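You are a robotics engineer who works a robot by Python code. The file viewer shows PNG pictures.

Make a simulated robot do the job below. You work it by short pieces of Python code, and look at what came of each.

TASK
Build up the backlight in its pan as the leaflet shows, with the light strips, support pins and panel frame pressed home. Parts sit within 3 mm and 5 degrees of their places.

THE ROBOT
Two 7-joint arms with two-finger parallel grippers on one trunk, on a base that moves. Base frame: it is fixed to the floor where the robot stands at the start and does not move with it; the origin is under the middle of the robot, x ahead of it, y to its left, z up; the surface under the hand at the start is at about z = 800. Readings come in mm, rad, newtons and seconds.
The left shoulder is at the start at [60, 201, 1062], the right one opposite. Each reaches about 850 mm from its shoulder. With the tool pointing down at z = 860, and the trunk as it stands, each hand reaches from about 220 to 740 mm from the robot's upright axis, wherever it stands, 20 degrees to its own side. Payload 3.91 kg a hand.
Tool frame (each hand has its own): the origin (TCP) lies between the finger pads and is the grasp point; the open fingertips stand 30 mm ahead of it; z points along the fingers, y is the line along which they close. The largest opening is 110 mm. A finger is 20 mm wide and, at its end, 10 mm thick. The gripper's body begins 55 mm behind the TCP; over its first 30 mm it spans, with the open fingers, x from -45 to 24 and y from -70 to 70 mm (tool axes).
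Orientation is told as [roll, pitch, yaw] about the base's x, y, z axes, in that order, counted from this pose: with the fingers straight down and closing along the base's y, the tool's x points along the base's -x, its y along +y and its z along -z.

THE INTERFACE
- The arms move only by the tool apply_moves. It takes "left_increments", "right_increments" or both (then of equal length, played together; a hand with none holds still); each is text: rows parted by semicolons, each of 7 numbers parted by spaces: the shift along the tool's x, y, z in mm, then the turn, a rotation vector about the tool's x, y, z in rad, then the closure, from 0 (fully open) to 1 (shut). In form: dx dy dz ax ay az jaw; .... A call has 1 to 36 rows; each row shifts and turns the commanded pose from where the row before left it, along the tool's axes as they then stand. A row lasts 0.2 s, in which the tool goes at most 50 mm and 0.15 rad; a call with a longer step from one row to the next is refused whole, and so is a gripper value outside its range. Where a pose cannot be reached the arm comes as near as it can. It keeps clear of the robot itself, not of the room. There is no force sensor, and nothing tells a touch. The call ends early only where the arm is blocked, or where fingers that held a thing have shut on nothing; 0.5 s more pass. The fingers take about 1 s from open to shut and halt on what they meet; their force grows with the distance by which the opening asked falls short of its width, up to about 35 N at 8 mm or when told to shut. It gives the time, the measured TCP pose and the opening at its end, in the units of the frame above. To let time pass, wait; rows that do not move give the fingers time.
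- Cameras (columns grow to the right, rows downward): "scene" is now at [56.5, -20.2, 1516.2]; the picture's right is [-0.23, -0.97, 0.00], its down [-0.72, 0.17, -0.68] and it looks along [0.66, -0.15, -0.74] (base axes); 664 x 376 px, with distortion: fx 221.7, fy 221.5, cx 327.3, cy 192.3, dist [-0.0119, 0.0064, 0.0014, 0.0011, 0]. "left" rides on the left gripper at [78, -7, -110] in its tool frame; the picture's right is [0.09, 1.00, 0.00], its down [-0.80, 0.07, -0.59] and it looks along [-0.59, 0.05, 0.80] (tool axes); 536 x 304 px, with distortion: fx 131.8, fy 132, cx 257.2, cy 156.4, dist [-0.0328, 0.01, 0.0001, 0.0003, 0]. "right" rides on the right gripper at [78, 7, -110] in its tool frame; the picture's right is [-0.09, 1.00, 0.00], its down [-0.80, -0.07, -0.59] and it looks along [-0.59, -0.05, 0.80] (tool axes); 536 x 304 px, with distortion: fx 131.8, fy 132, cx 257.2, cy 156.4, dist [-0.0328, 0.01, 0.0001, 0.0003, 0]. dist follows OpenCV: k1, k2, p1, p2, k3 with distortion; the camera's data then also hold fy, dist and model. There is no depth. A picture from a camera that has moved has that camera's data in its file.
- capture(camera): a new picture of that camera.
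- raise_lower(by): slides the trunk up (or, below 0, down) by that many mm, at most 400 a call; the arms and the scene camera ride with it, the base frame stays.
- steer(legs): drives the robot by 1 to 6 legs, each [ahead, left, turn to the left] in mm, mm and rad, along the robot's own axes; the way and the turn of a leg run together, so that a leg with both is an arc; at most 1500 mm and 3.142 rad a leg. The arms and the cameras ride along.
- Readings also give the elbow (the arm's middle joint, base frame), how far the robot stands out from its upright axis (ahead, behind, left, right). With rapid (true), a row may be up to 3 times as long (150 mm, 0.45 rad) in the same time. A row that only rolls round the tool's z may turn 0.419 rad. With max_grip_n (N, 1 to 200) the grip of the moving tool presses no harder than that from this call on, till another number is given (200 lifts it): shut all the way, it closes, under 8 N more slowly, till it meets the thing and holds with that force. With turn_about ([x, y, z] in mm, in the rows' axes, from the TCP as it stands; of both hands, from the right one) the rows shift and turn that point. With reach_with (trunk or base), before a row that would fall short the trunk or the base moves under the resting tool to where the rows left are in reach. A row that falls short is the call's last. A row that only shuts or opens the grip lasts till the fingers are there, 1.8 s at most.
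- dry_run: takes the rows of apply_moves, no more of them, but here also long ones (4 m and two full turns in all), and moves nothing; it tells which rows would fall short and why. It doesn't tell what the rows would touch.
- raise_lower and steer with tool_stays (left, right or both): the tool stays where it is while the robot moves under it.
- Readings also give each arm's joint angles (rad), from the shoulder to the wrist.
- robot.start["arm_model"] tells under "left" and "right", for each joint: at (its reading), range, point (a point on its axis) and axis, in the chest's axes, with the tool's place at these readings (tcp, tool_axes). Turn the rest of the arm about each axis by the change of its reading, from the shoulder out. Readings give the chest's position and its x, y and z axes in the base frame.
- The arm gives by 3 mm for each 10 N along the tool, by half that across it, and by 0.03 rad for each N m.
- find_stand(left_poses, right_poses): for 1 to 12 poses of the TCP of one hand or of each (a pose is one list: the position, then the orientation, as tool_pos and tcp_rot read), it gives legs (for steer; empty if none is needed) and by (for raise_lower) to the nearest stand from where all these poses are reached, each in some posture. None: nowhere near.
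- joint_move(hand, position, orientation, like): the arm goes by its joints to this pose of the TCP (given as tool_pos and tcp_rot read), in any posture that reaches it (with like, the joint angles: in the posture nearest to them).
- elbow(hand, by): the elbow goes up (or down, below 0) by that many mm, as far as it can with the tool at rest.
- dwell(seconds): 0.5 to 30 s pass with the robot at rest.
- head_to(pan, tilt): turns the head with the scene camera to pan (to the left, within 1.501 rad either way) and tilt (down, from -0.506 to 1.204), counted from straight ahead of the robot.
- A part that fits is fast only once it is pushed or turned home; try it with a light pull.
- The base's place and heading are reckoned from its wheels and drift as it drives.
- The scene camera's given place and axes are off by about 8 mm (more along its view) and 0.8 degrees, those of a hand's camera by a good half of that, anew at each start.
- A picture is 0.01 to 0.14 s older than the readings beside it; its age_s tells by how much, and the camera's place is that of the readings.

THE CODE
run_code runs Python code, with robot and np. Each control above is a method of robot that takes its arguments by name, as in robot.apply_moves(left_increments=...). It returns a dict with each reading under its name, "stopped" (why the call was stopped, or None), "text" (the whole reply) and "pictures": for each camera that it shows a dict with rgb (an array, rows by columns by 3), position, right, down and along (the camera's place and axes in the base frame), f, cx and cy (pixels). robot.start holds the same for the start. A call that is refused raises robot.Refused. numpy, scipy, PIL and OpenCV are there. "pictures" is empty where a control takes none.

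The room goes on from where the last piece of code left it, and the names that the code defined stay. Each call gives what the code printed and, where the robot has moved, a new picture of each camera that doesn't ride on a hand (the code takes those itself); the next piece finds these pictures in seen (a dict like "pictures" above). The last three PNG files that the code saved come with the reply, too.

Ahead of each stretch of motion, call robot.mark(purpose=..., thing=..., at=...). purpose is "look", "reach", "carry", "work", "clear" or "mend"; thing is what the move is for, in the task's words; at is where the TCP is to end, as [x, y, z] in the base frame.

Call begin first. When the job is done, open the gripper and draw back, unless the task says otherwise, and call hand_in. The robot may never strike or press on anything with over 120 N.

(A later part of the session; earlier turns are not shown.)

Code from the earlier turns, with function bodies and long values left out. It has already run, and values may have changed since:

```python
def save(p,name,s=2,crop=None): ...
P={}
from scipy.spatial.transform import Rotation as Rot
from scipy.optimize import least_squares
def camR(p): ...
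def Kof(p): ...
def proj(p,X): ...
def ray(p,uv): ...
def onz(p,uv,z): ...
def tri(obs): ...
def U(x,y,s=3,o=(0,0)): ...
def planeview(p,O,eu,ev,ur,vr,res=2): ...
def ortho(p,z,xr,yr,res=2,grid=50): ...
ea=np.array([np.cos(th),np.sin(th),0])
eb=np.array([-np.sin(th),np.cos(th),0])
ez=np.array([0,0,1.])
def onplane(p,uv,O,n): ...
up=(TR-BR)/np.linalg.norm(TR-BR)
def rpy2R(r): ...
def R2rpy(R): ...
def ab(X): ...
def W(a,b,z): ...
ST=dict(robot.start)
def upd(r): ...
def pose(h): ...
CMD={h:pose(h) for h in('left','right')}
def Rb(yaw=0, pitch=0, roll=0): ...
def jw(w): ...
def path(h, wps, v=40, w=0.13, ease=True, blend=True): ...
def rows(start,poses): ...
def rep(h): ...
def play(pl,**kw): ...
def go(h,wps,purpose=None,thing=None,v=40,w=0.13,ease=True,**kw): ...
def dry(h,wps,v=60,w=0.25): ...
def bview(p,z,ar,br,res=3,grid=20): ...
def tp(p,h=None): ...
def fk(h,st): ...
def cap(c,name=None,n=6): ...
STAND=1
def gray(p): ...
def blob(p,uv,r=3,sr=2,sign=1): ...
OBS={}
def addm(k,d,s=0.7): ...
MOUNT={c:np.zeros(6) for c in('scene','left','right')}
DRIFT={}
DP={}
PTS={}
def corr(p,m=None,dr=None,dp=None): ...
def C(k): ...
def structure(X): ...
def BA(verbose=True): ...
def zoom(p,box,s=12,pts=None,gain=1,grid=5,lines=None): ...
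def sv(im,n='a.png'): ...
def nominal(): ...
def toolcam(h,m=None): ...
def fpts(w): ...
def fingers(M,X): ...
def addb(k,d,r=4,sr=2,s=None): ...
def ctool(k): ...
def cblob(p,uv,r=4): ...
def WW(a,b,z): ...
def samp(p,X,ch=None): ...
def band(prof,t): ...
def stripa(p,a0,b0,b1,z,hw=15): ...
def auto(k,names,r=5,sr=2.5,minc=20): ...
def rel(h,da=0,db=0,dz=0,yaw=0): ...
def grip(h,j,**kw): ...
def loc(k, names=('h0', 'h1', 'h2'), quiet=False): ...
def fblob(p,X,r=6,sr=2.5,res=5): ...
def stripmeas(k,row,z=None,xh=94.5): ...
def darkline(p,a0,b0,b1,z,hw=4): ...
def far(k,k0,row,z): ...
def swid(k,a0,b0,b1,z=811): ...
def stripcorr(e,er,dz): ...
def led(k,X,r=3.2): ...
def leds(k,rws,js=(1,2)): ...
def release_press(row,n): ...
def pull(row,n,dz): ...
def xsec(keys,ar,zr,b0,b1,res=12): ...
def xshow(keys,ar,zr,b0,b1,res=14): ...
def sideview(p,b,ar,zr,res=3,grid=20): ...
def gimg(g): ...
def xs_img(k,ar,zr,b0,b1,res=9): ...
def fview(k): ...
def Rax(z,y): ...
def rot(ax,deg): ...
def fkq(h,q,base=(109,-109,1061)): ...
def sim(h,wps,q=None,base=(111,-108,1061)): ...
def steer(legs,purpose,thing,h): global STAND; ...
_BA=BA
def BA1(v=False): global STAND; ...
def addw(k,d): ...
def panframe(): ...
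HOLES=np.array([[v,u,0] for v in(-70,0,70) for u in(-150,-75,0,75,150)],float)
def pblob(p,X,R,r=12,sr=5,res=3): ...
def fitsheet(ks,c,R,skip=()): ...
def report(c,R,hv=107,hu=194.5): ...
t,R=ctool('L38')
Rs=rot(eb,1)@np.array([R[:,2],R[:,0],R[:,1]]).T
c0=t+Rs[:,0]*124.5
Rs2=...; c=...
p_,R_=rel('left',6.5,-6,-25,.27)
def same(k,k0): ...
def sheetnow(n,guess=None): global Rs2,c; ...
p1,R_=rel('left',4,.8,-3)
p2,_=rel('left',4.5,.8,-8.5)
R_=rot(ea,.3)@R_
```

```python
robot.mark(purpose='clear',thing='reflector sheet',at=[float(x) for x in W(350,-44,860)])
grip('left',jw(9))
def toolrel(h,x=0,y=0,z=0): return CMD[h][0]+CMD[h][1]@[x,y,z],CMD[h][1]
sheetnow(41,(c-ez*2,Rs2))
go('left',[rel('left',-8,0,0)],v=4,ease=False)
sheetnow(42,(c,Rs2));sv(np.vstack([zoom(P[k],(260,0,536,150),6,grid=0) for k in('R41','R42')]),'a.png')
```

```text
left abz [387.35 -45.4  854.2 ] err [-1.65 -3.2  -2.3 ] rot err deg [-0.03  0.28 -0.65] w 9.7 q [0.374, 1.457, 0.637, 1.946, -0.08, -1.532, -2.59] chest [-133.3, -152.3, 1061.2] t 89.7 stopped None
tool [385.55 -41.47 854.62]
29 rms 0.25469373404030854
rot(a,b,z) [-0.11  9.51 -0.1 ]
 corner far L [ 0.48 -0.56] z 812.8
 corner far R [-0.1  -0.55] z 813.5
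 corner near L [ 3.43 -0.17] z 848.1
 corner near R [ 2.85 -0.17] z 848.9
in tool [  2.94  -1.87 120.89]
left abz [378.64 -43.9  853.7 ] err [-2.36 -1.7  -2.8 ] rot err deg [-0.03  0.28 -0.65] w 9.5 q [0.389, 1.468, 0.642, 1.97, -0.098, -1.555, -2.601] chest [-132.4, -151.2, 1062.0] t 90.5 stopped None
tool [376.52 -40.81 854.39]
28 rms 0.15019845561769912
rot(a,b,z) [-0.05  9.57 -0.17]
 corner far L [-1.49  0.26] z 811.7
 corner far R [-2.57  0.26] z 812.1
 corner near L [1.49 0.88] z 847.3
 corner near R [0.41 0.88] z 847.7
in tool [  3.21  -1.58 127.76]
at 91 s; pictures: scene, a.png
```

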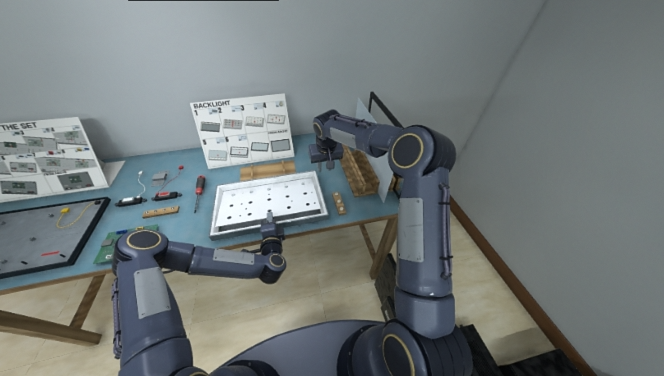

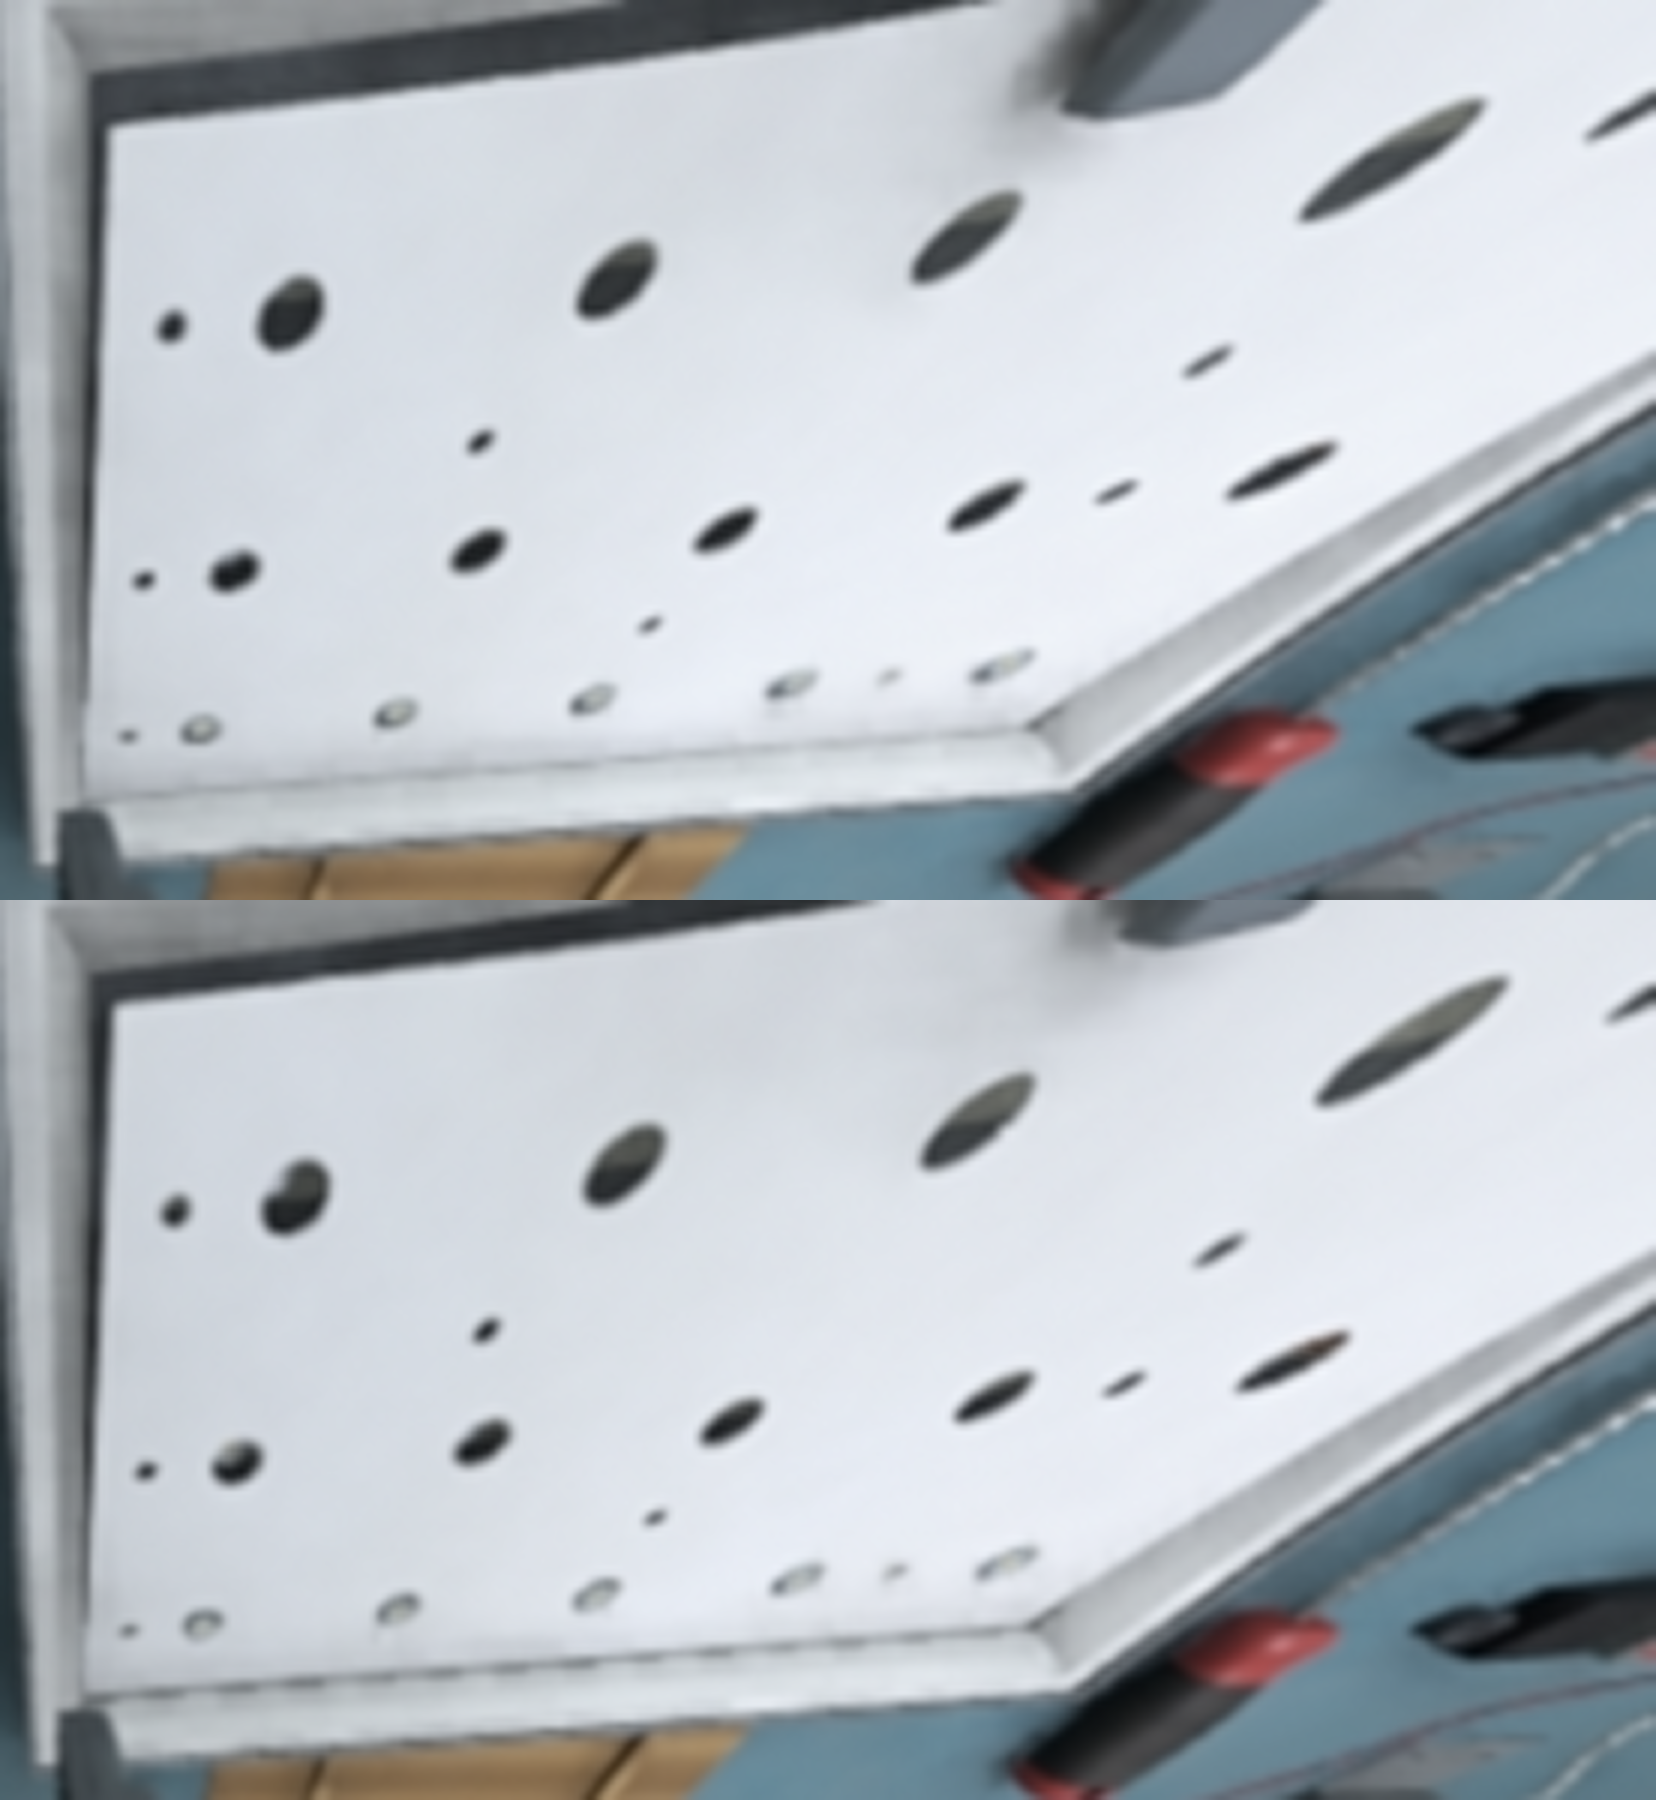

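```python
go('left',[rel('left',-3,0,-3)+(None,3),rel('left',-10,0,-3)+(None,4),rel('left',-45,0,8)+(None,18)],ease=False)
for cc in('left','right','scene'): cap(cc,cc[0].upper()+'43')
sv(zoom(P['R43'],(260,0,536,150),6,grid=0),'a.png');sv(bview(C('S43'),812,(360,650),(-270,200),3.5),'b.png');sv(bview(C('R43'),812,(360,650),(-270,200),3.5),'c.png')
```

```text
left abz [334.04 -44.99 861.6 ] err [-1.96 -2.79 -2.9 ] rot err deg [-0.03  0.33 -0.65] w 9.6 q [0.387, 1.482, 0.627, 2.112, -0.11, -1.707, -2.608] chest [-132.6, -151.2, 1062.5] t 92.1 stopped None
at 92 s; pictures: scene, a.png, b.png, c.png
```

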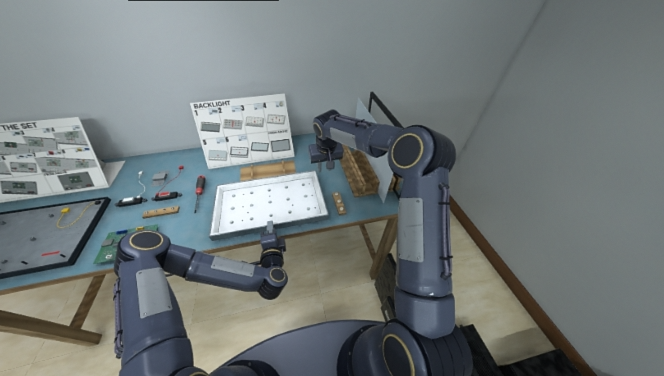

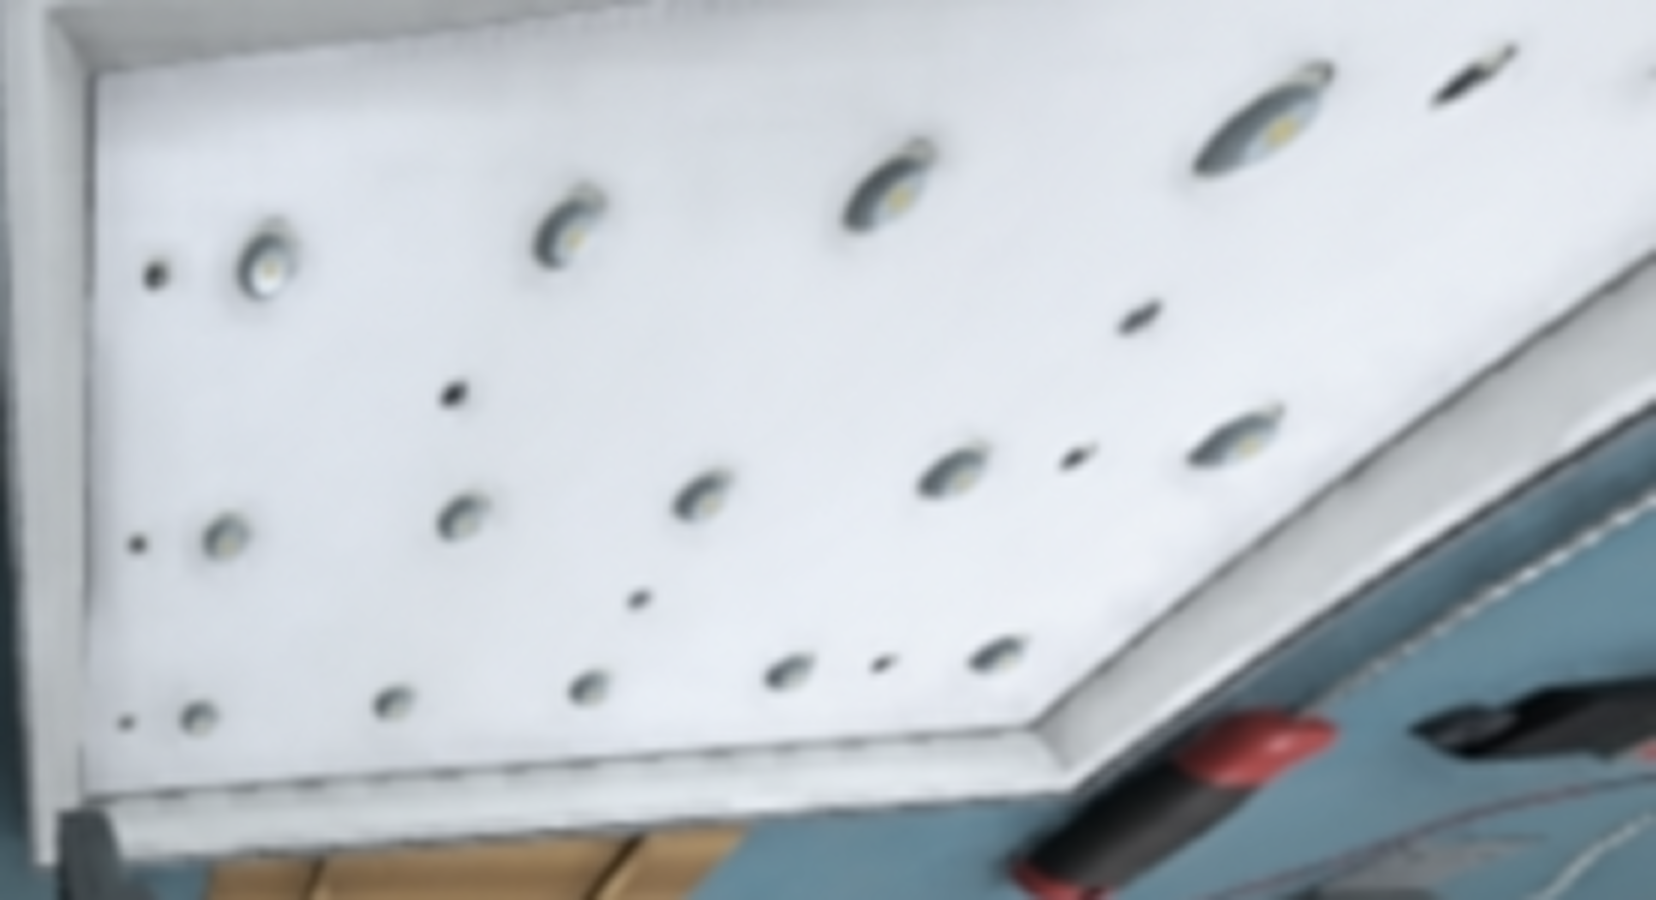

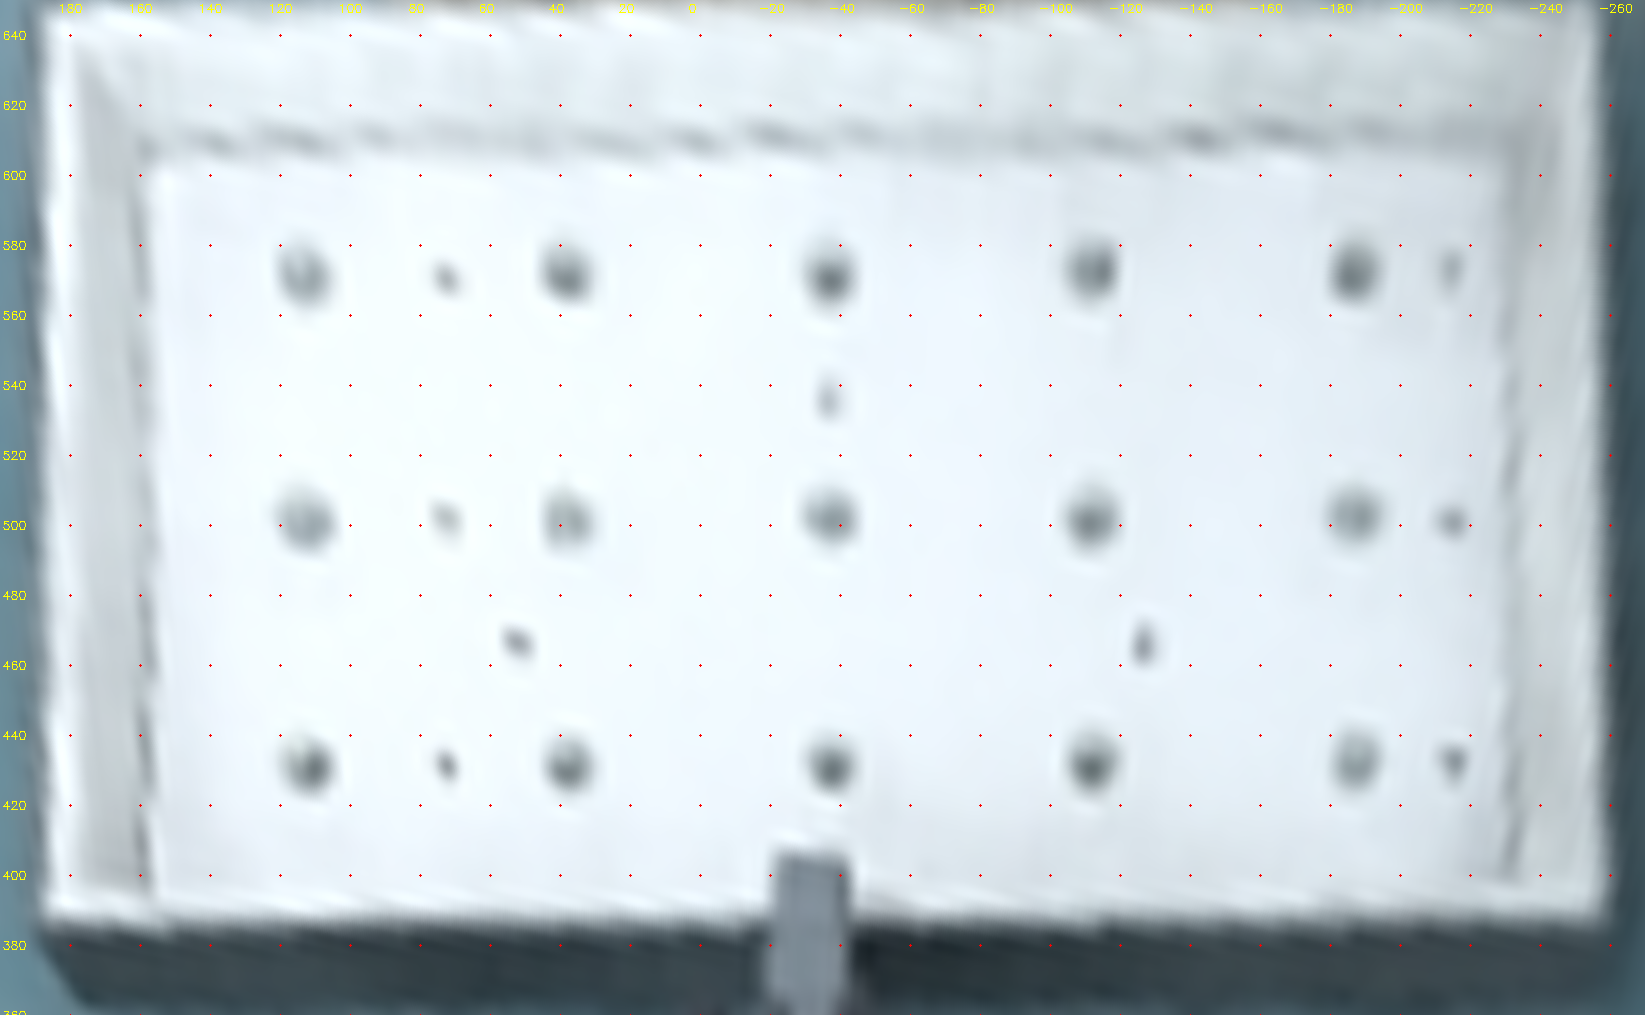

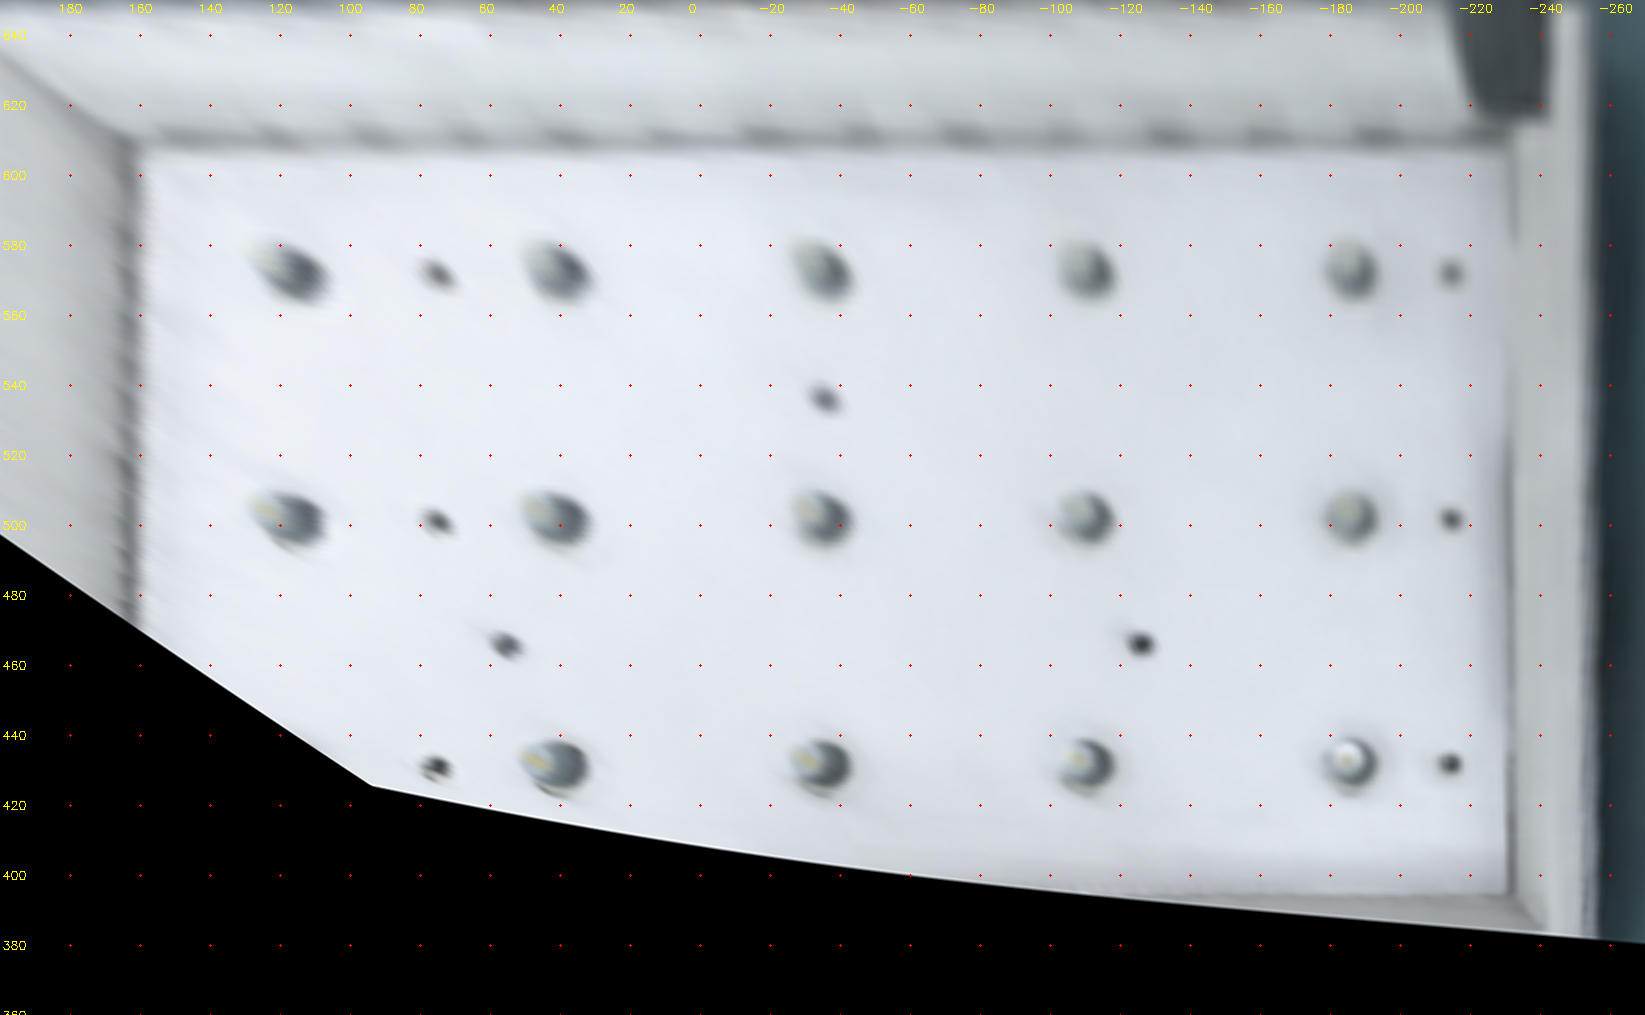

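```python
RL=rot(ea,-30)@Rb(-90)
d=dry('left',[(W(310,20,920),rot(eb,25)@CMD['left'][1]),(W(310,255,990),RL)])
sim('left',[(W(310,255,990),RL)],base=(-168,-113,1061))
print(ab(RL[:,2]))
if 'every' in d['text']:
    go('left',[(W(310,20,920),rot(eb,25)@CMD['left'][1]),(W(310,255,990),RL,1)],'clear','reflector sheet',v=45,w=.14)
    def steer(legs,purpose,thing,h,stay=None):
        global STAND
        o=np.array(ST['robot x, y, heading']);Q0=rot(ez,np.degrees(o[2]))
        robot.mark(purpose=purpose,thing=thing,at=[float(x) for x in CMD[h][0]+(0 if stay in(h,'both') else Q0@[legs[0][0],legs[0][1],0])])
        r=robot.steer(legs=legs,**({'tool_stays':stay} if stay else {}));upd(r);n=np.array(ST['robot x, y, heading']);Q=rot(ez,np.degrees(n[2]-o[2]))
        for hh in CMD:
            if stay not in(hh,'both'): CMD[hh]=(Q@(CMD[hh][0]-[o[0],o[1],0])+[n[0],n[1],0],Q@CMD[hh][1])
            rep(hh)
        DRIFT[STAND+1]=DRIFT.get(STAND,np.zeros(3)).copy();STAND+=1;print(ab([n[0],n[1],0]),n[2],r['stopped'])
    steer([[195,0,0]],'reach','support pins','right','right')
    for cc in('left','right','scene'): save(cap(cc,cc[0].upper()+'44'),cc+'.png',3)
```

```text
7 every row is in reach
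left [ 0.09  0.62 -0.61  1.33  0.49  1.41 -2.31] margin 0.59 elbow [  83.09  201.4  1313.73] wrist [ 310.1   357.62 1167.47] err 0.0
[-0.   -0.5  -0.87]
left abz [311.38 253.34 983.8 ] err [ 1.38 -1.66 -6.2 ] rot err deg [-0.31  0.3  -0.34] w 0.0 q [-0.033, 0.691, -0.848, 1.342, 0.63, 1.468, -2.417] chest [-133.7, -151.2, 1060.4] t 95.9 stopped None
left abz [512.06 250.81 983.6 ] err [ 4.43 -4.38 -6.4 ] rot err deg [-0.31  0.25 -0.2 ] w 0.0 q [-0.035, 0.693, -0.846, 1.342, 0.632, 1.466, -2.417] chest [57.3, -99.4, 1060.4] t 100.3 stopped None
right abz [ 489.03 -273.28  986.3 ] err [-0.97 -3.28  1.3 ] rot err deg [-0.11 -0.41 -0.53] w 27.1 q [-0.087, 0.382, 0.169, 1.937, -0.703, 0.757, 0.703] chest [57.3, -99.4, 1060.4] t 100.3 stopped None
[  23.96 -111.5     0.  ] 0.26 None
at 100 s; pictures: scene, left.png, right.png, scene.png
```

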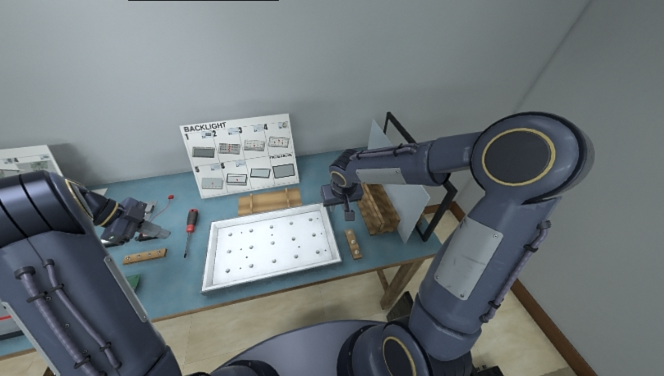

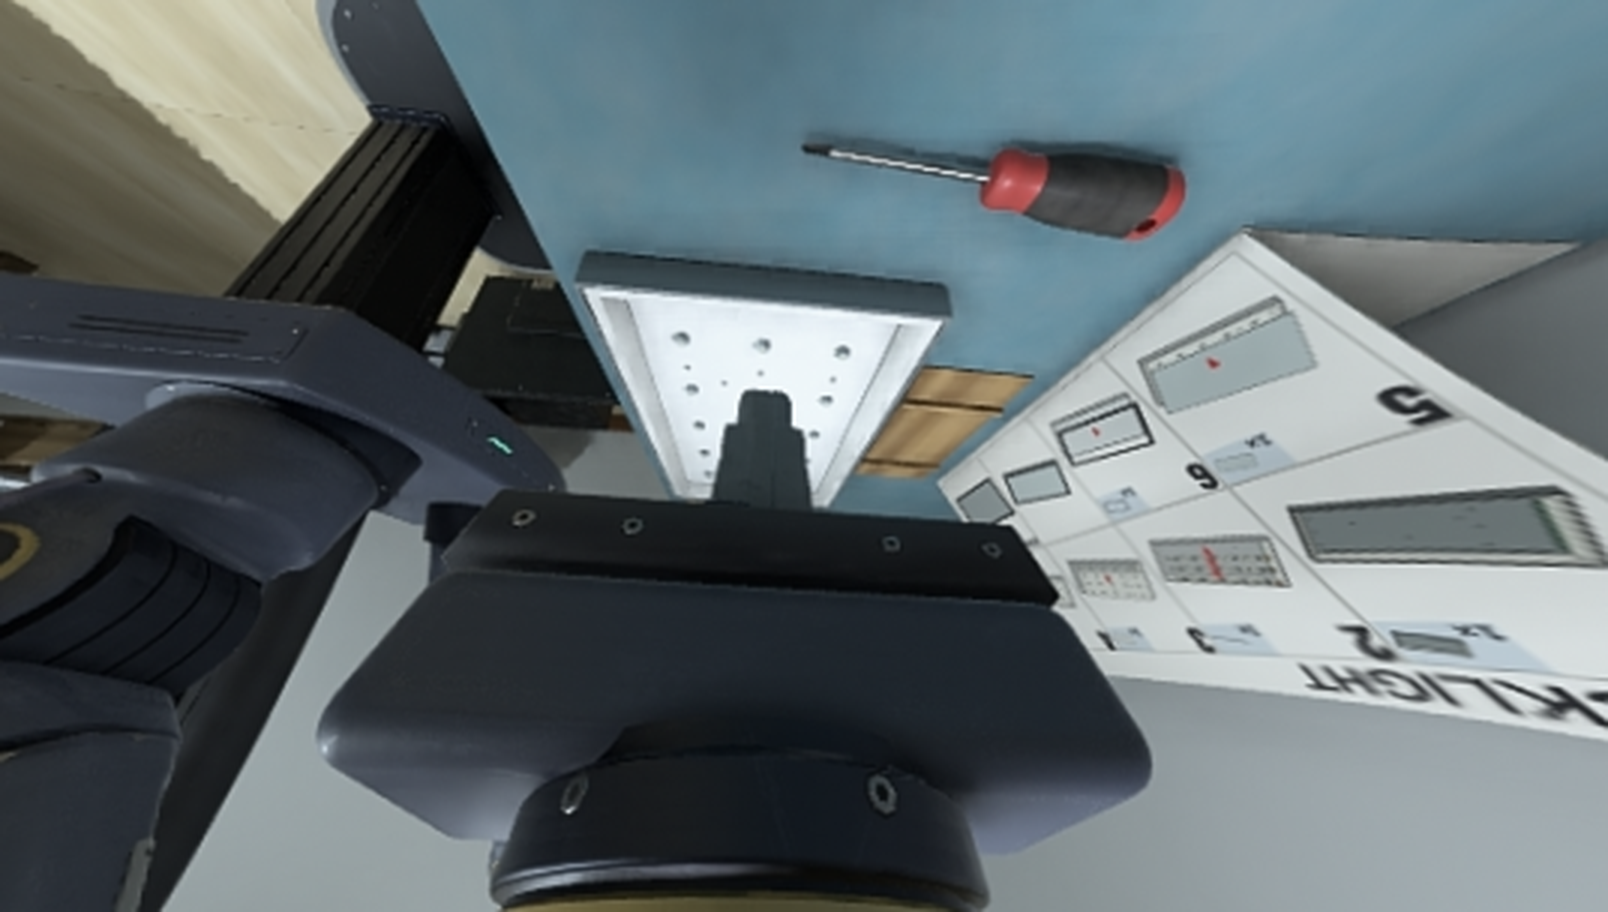

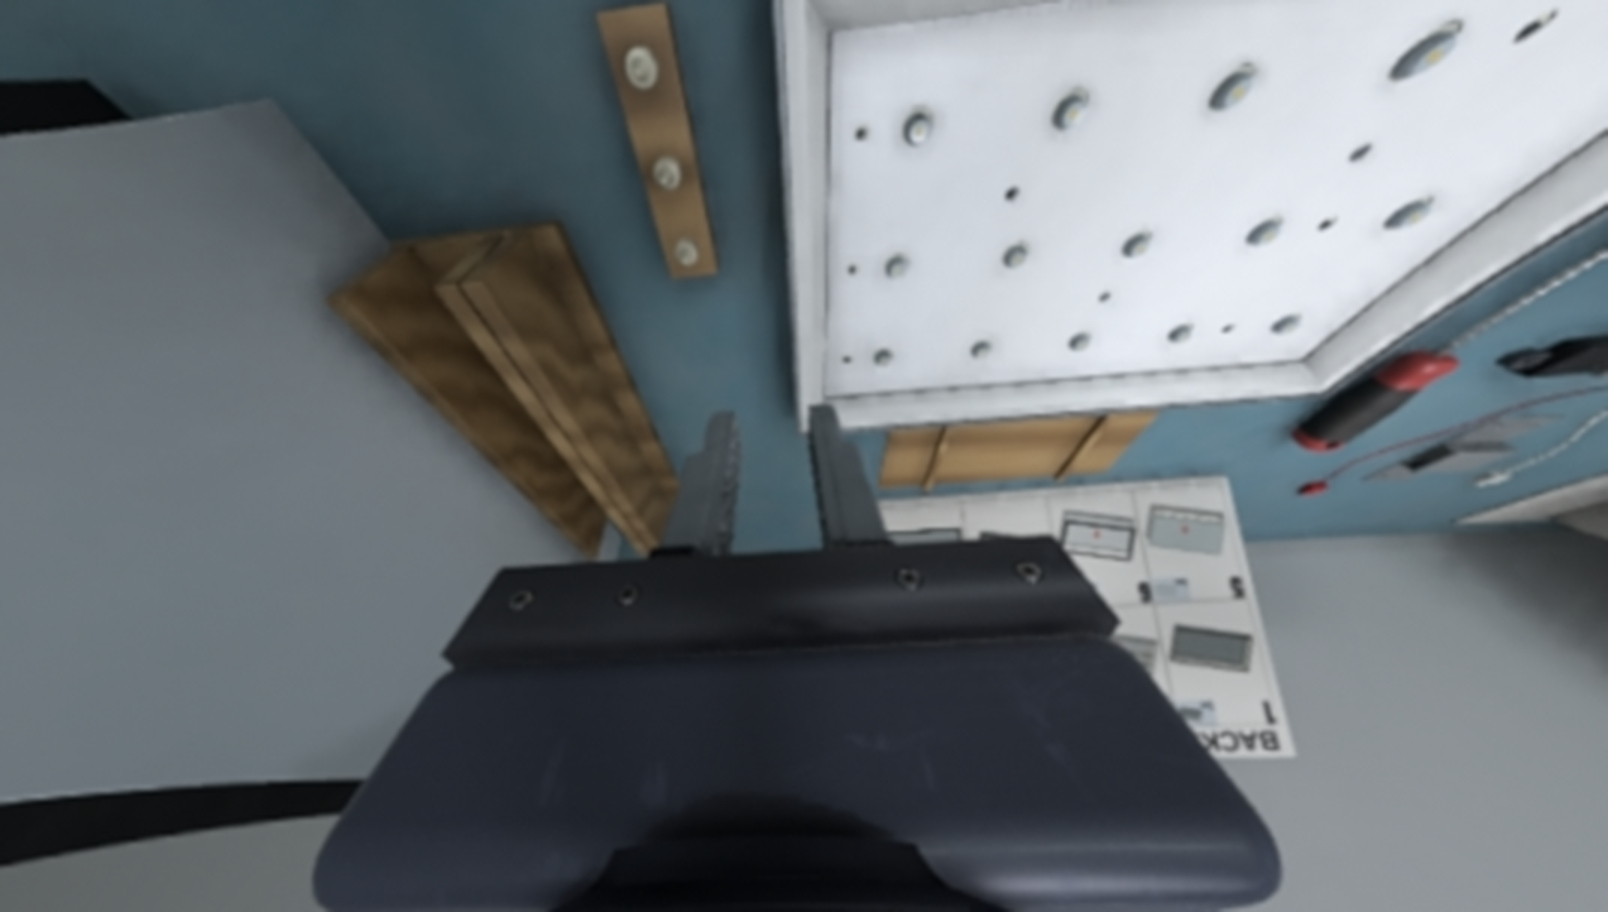

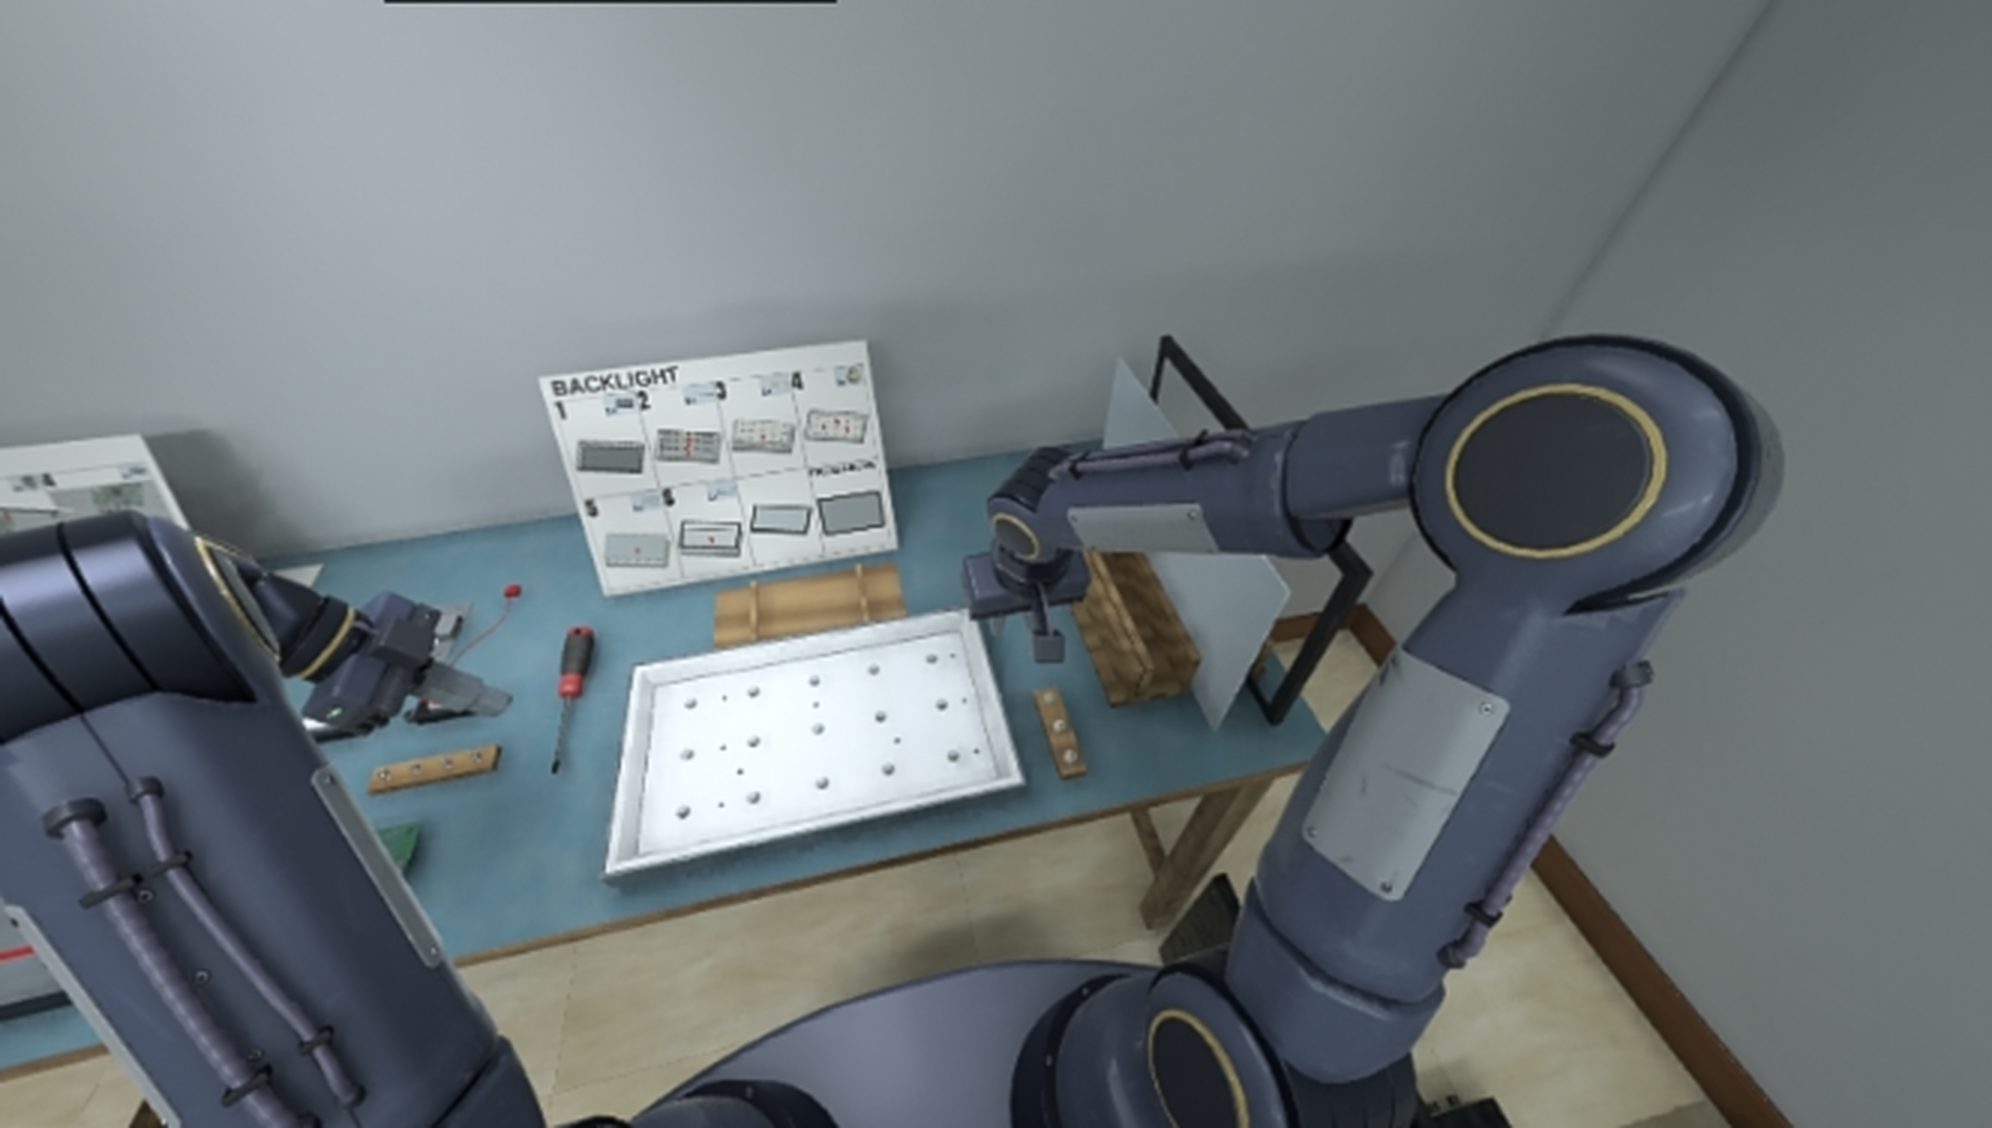

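```python
def ledpts():
    pc,pR=panframe();return {(i,j):pc+pR@[(i-1)*70,(2-j)*75,9.0] for i in range(3) for j in range(5)}
def visible(p,uv):
    if not(5<uv[0]<p['rgb'].shape[1]-6 and 5<uv[1]<p['rgb'].shape[0]-6): return False
    if p['cam']!='scene' and uv[1]>(160 if p['cam']=='left' else 175) and 100<uv[0]<430: return False
    return True
def loc2(k,sp=.8,sr=.0015,extra=(),quiet=False,fitdrift=False):
    DP[k]=np.zeros(6);dr=DRIFT.get(P[k]['stand'])
    for it in range(3):
        p=C(k);o=[]
        for ij,X in ledpts().items():
            if not visible(p,proj(p,X)) or np.linalg.norm(X-p['position'])>420: continue
            q=led(k,X)
            if np.isfinite(q[0]) and (it==0 or np.linalg.norm(W(*q)-X)<1.5): o.append((X,proj(p,W(*q)),.2,ij))
        o+=[(X,np.array(uv),s,'x') for X,uv,s in extra]
        Xs=np.array([e[0] for e in o]);uv=np.array([e[1] for e in o]);s=np.array([e[2] for e in o])[:,None]
        f=lambda x:np.r_[((proj(corr(P[k],None,dr,x),Xs)-uv)/s).ravel(),x/np.array([sp,sp,.8,.0015,.0015,sr])]
        sol=least_squares(f,np.zeros(6),loss='soft_l1',f_scale=1.5,x_scale=[1,1,1,.002,.002,.002]);DP[k]=sol.x
    r=sol.fun[:-6].reshape(-1,2)*s
    if not quiet: print('loc',k,len(o),'rms %.2f max %.2f'%(np.sqrt((r**2).mean()),np.abs(r).max()),'dp',ab(sol.x[:3]),np.degrees(ab(sol.x[3:])),'tool',ab(ctool(k)[0]))
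    if fitdrift:
        x=sol.x;Q=rot(ez,np.degrees(dr[2]));Q2=rot(ez,np.degrees(dr[2]+x[5]));pos=corr(P[k])['position'];t=Q@(pos+x[:3])+[dr[0],dr[1],0]-Q2@pos
        DRIFT[P[k]['stand']]=np.array([t[0],t[1],dr[2]+x[5]]);DP[k]=np.array([0,0,x[2],x[3],x[4],0])
    return o
def toB(X,R=None):
    d=DRIFT.get(STAND,np.zeros(3));Q=rot(ez,np.degrees(d[2]));p=Q.T@(X-[d[0],d[1],0]);return p if R is None else (p,Q.T@R)
loc2('R44',4,.008,[(PTS['pin0'],U(641,67),.4),(PTS['pin1'],U(667,173),.4),(PTS['pin2'],U(686,253),.4)],fitdrift=True);print(ab(toB(W(503,-37,0))),np.degrees(DRIFT[STAND][2]))
go('right',[toB(W(399,-316,885),Rb(.3,.3))+(jw(27),)],'reach','support pin',v=35)
cap('right','R45');loc2('R45');save(P['R45'],'a.png',3);sv(zoom(P['R45'],(230,95,285,185),12,gain=1.3),'b.png')
sv(planeview(C('L3'),PTS['lf1'],-eb,-up,(130,190),(-175,-120),14),'c.png')
```

```text
loc R44 9 rms 0.12 max 0.23 dp [-0.14 -0.98 -0.5 ] [-0.01 -0.02  0.08] tool [ 486.7  -269.12  985.48]
[506.05 -41.06   0.  ] 0.4127175469494268
right abz [ 398.1  -322.11  885.6 ] err [-1.94 -2.81  0.6 ] rot err deg [-0.12 -0.41 -0.39] w 27.1 q [0.066, 0.471, 0.089, 2.147, -0.689, 0.646, 0.602] chest [56.9, -99.6, 1060.4] t 102.0 stopped None
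loc R45 4 rms 0.05 max 0.10 dp [-2.48  0.82 -0.57] [-0.02  0.05  0.06] tool [ 396.51 -317.38  885.05]
at 102 s; pictures: scene, a.png, b.png, c.png
```

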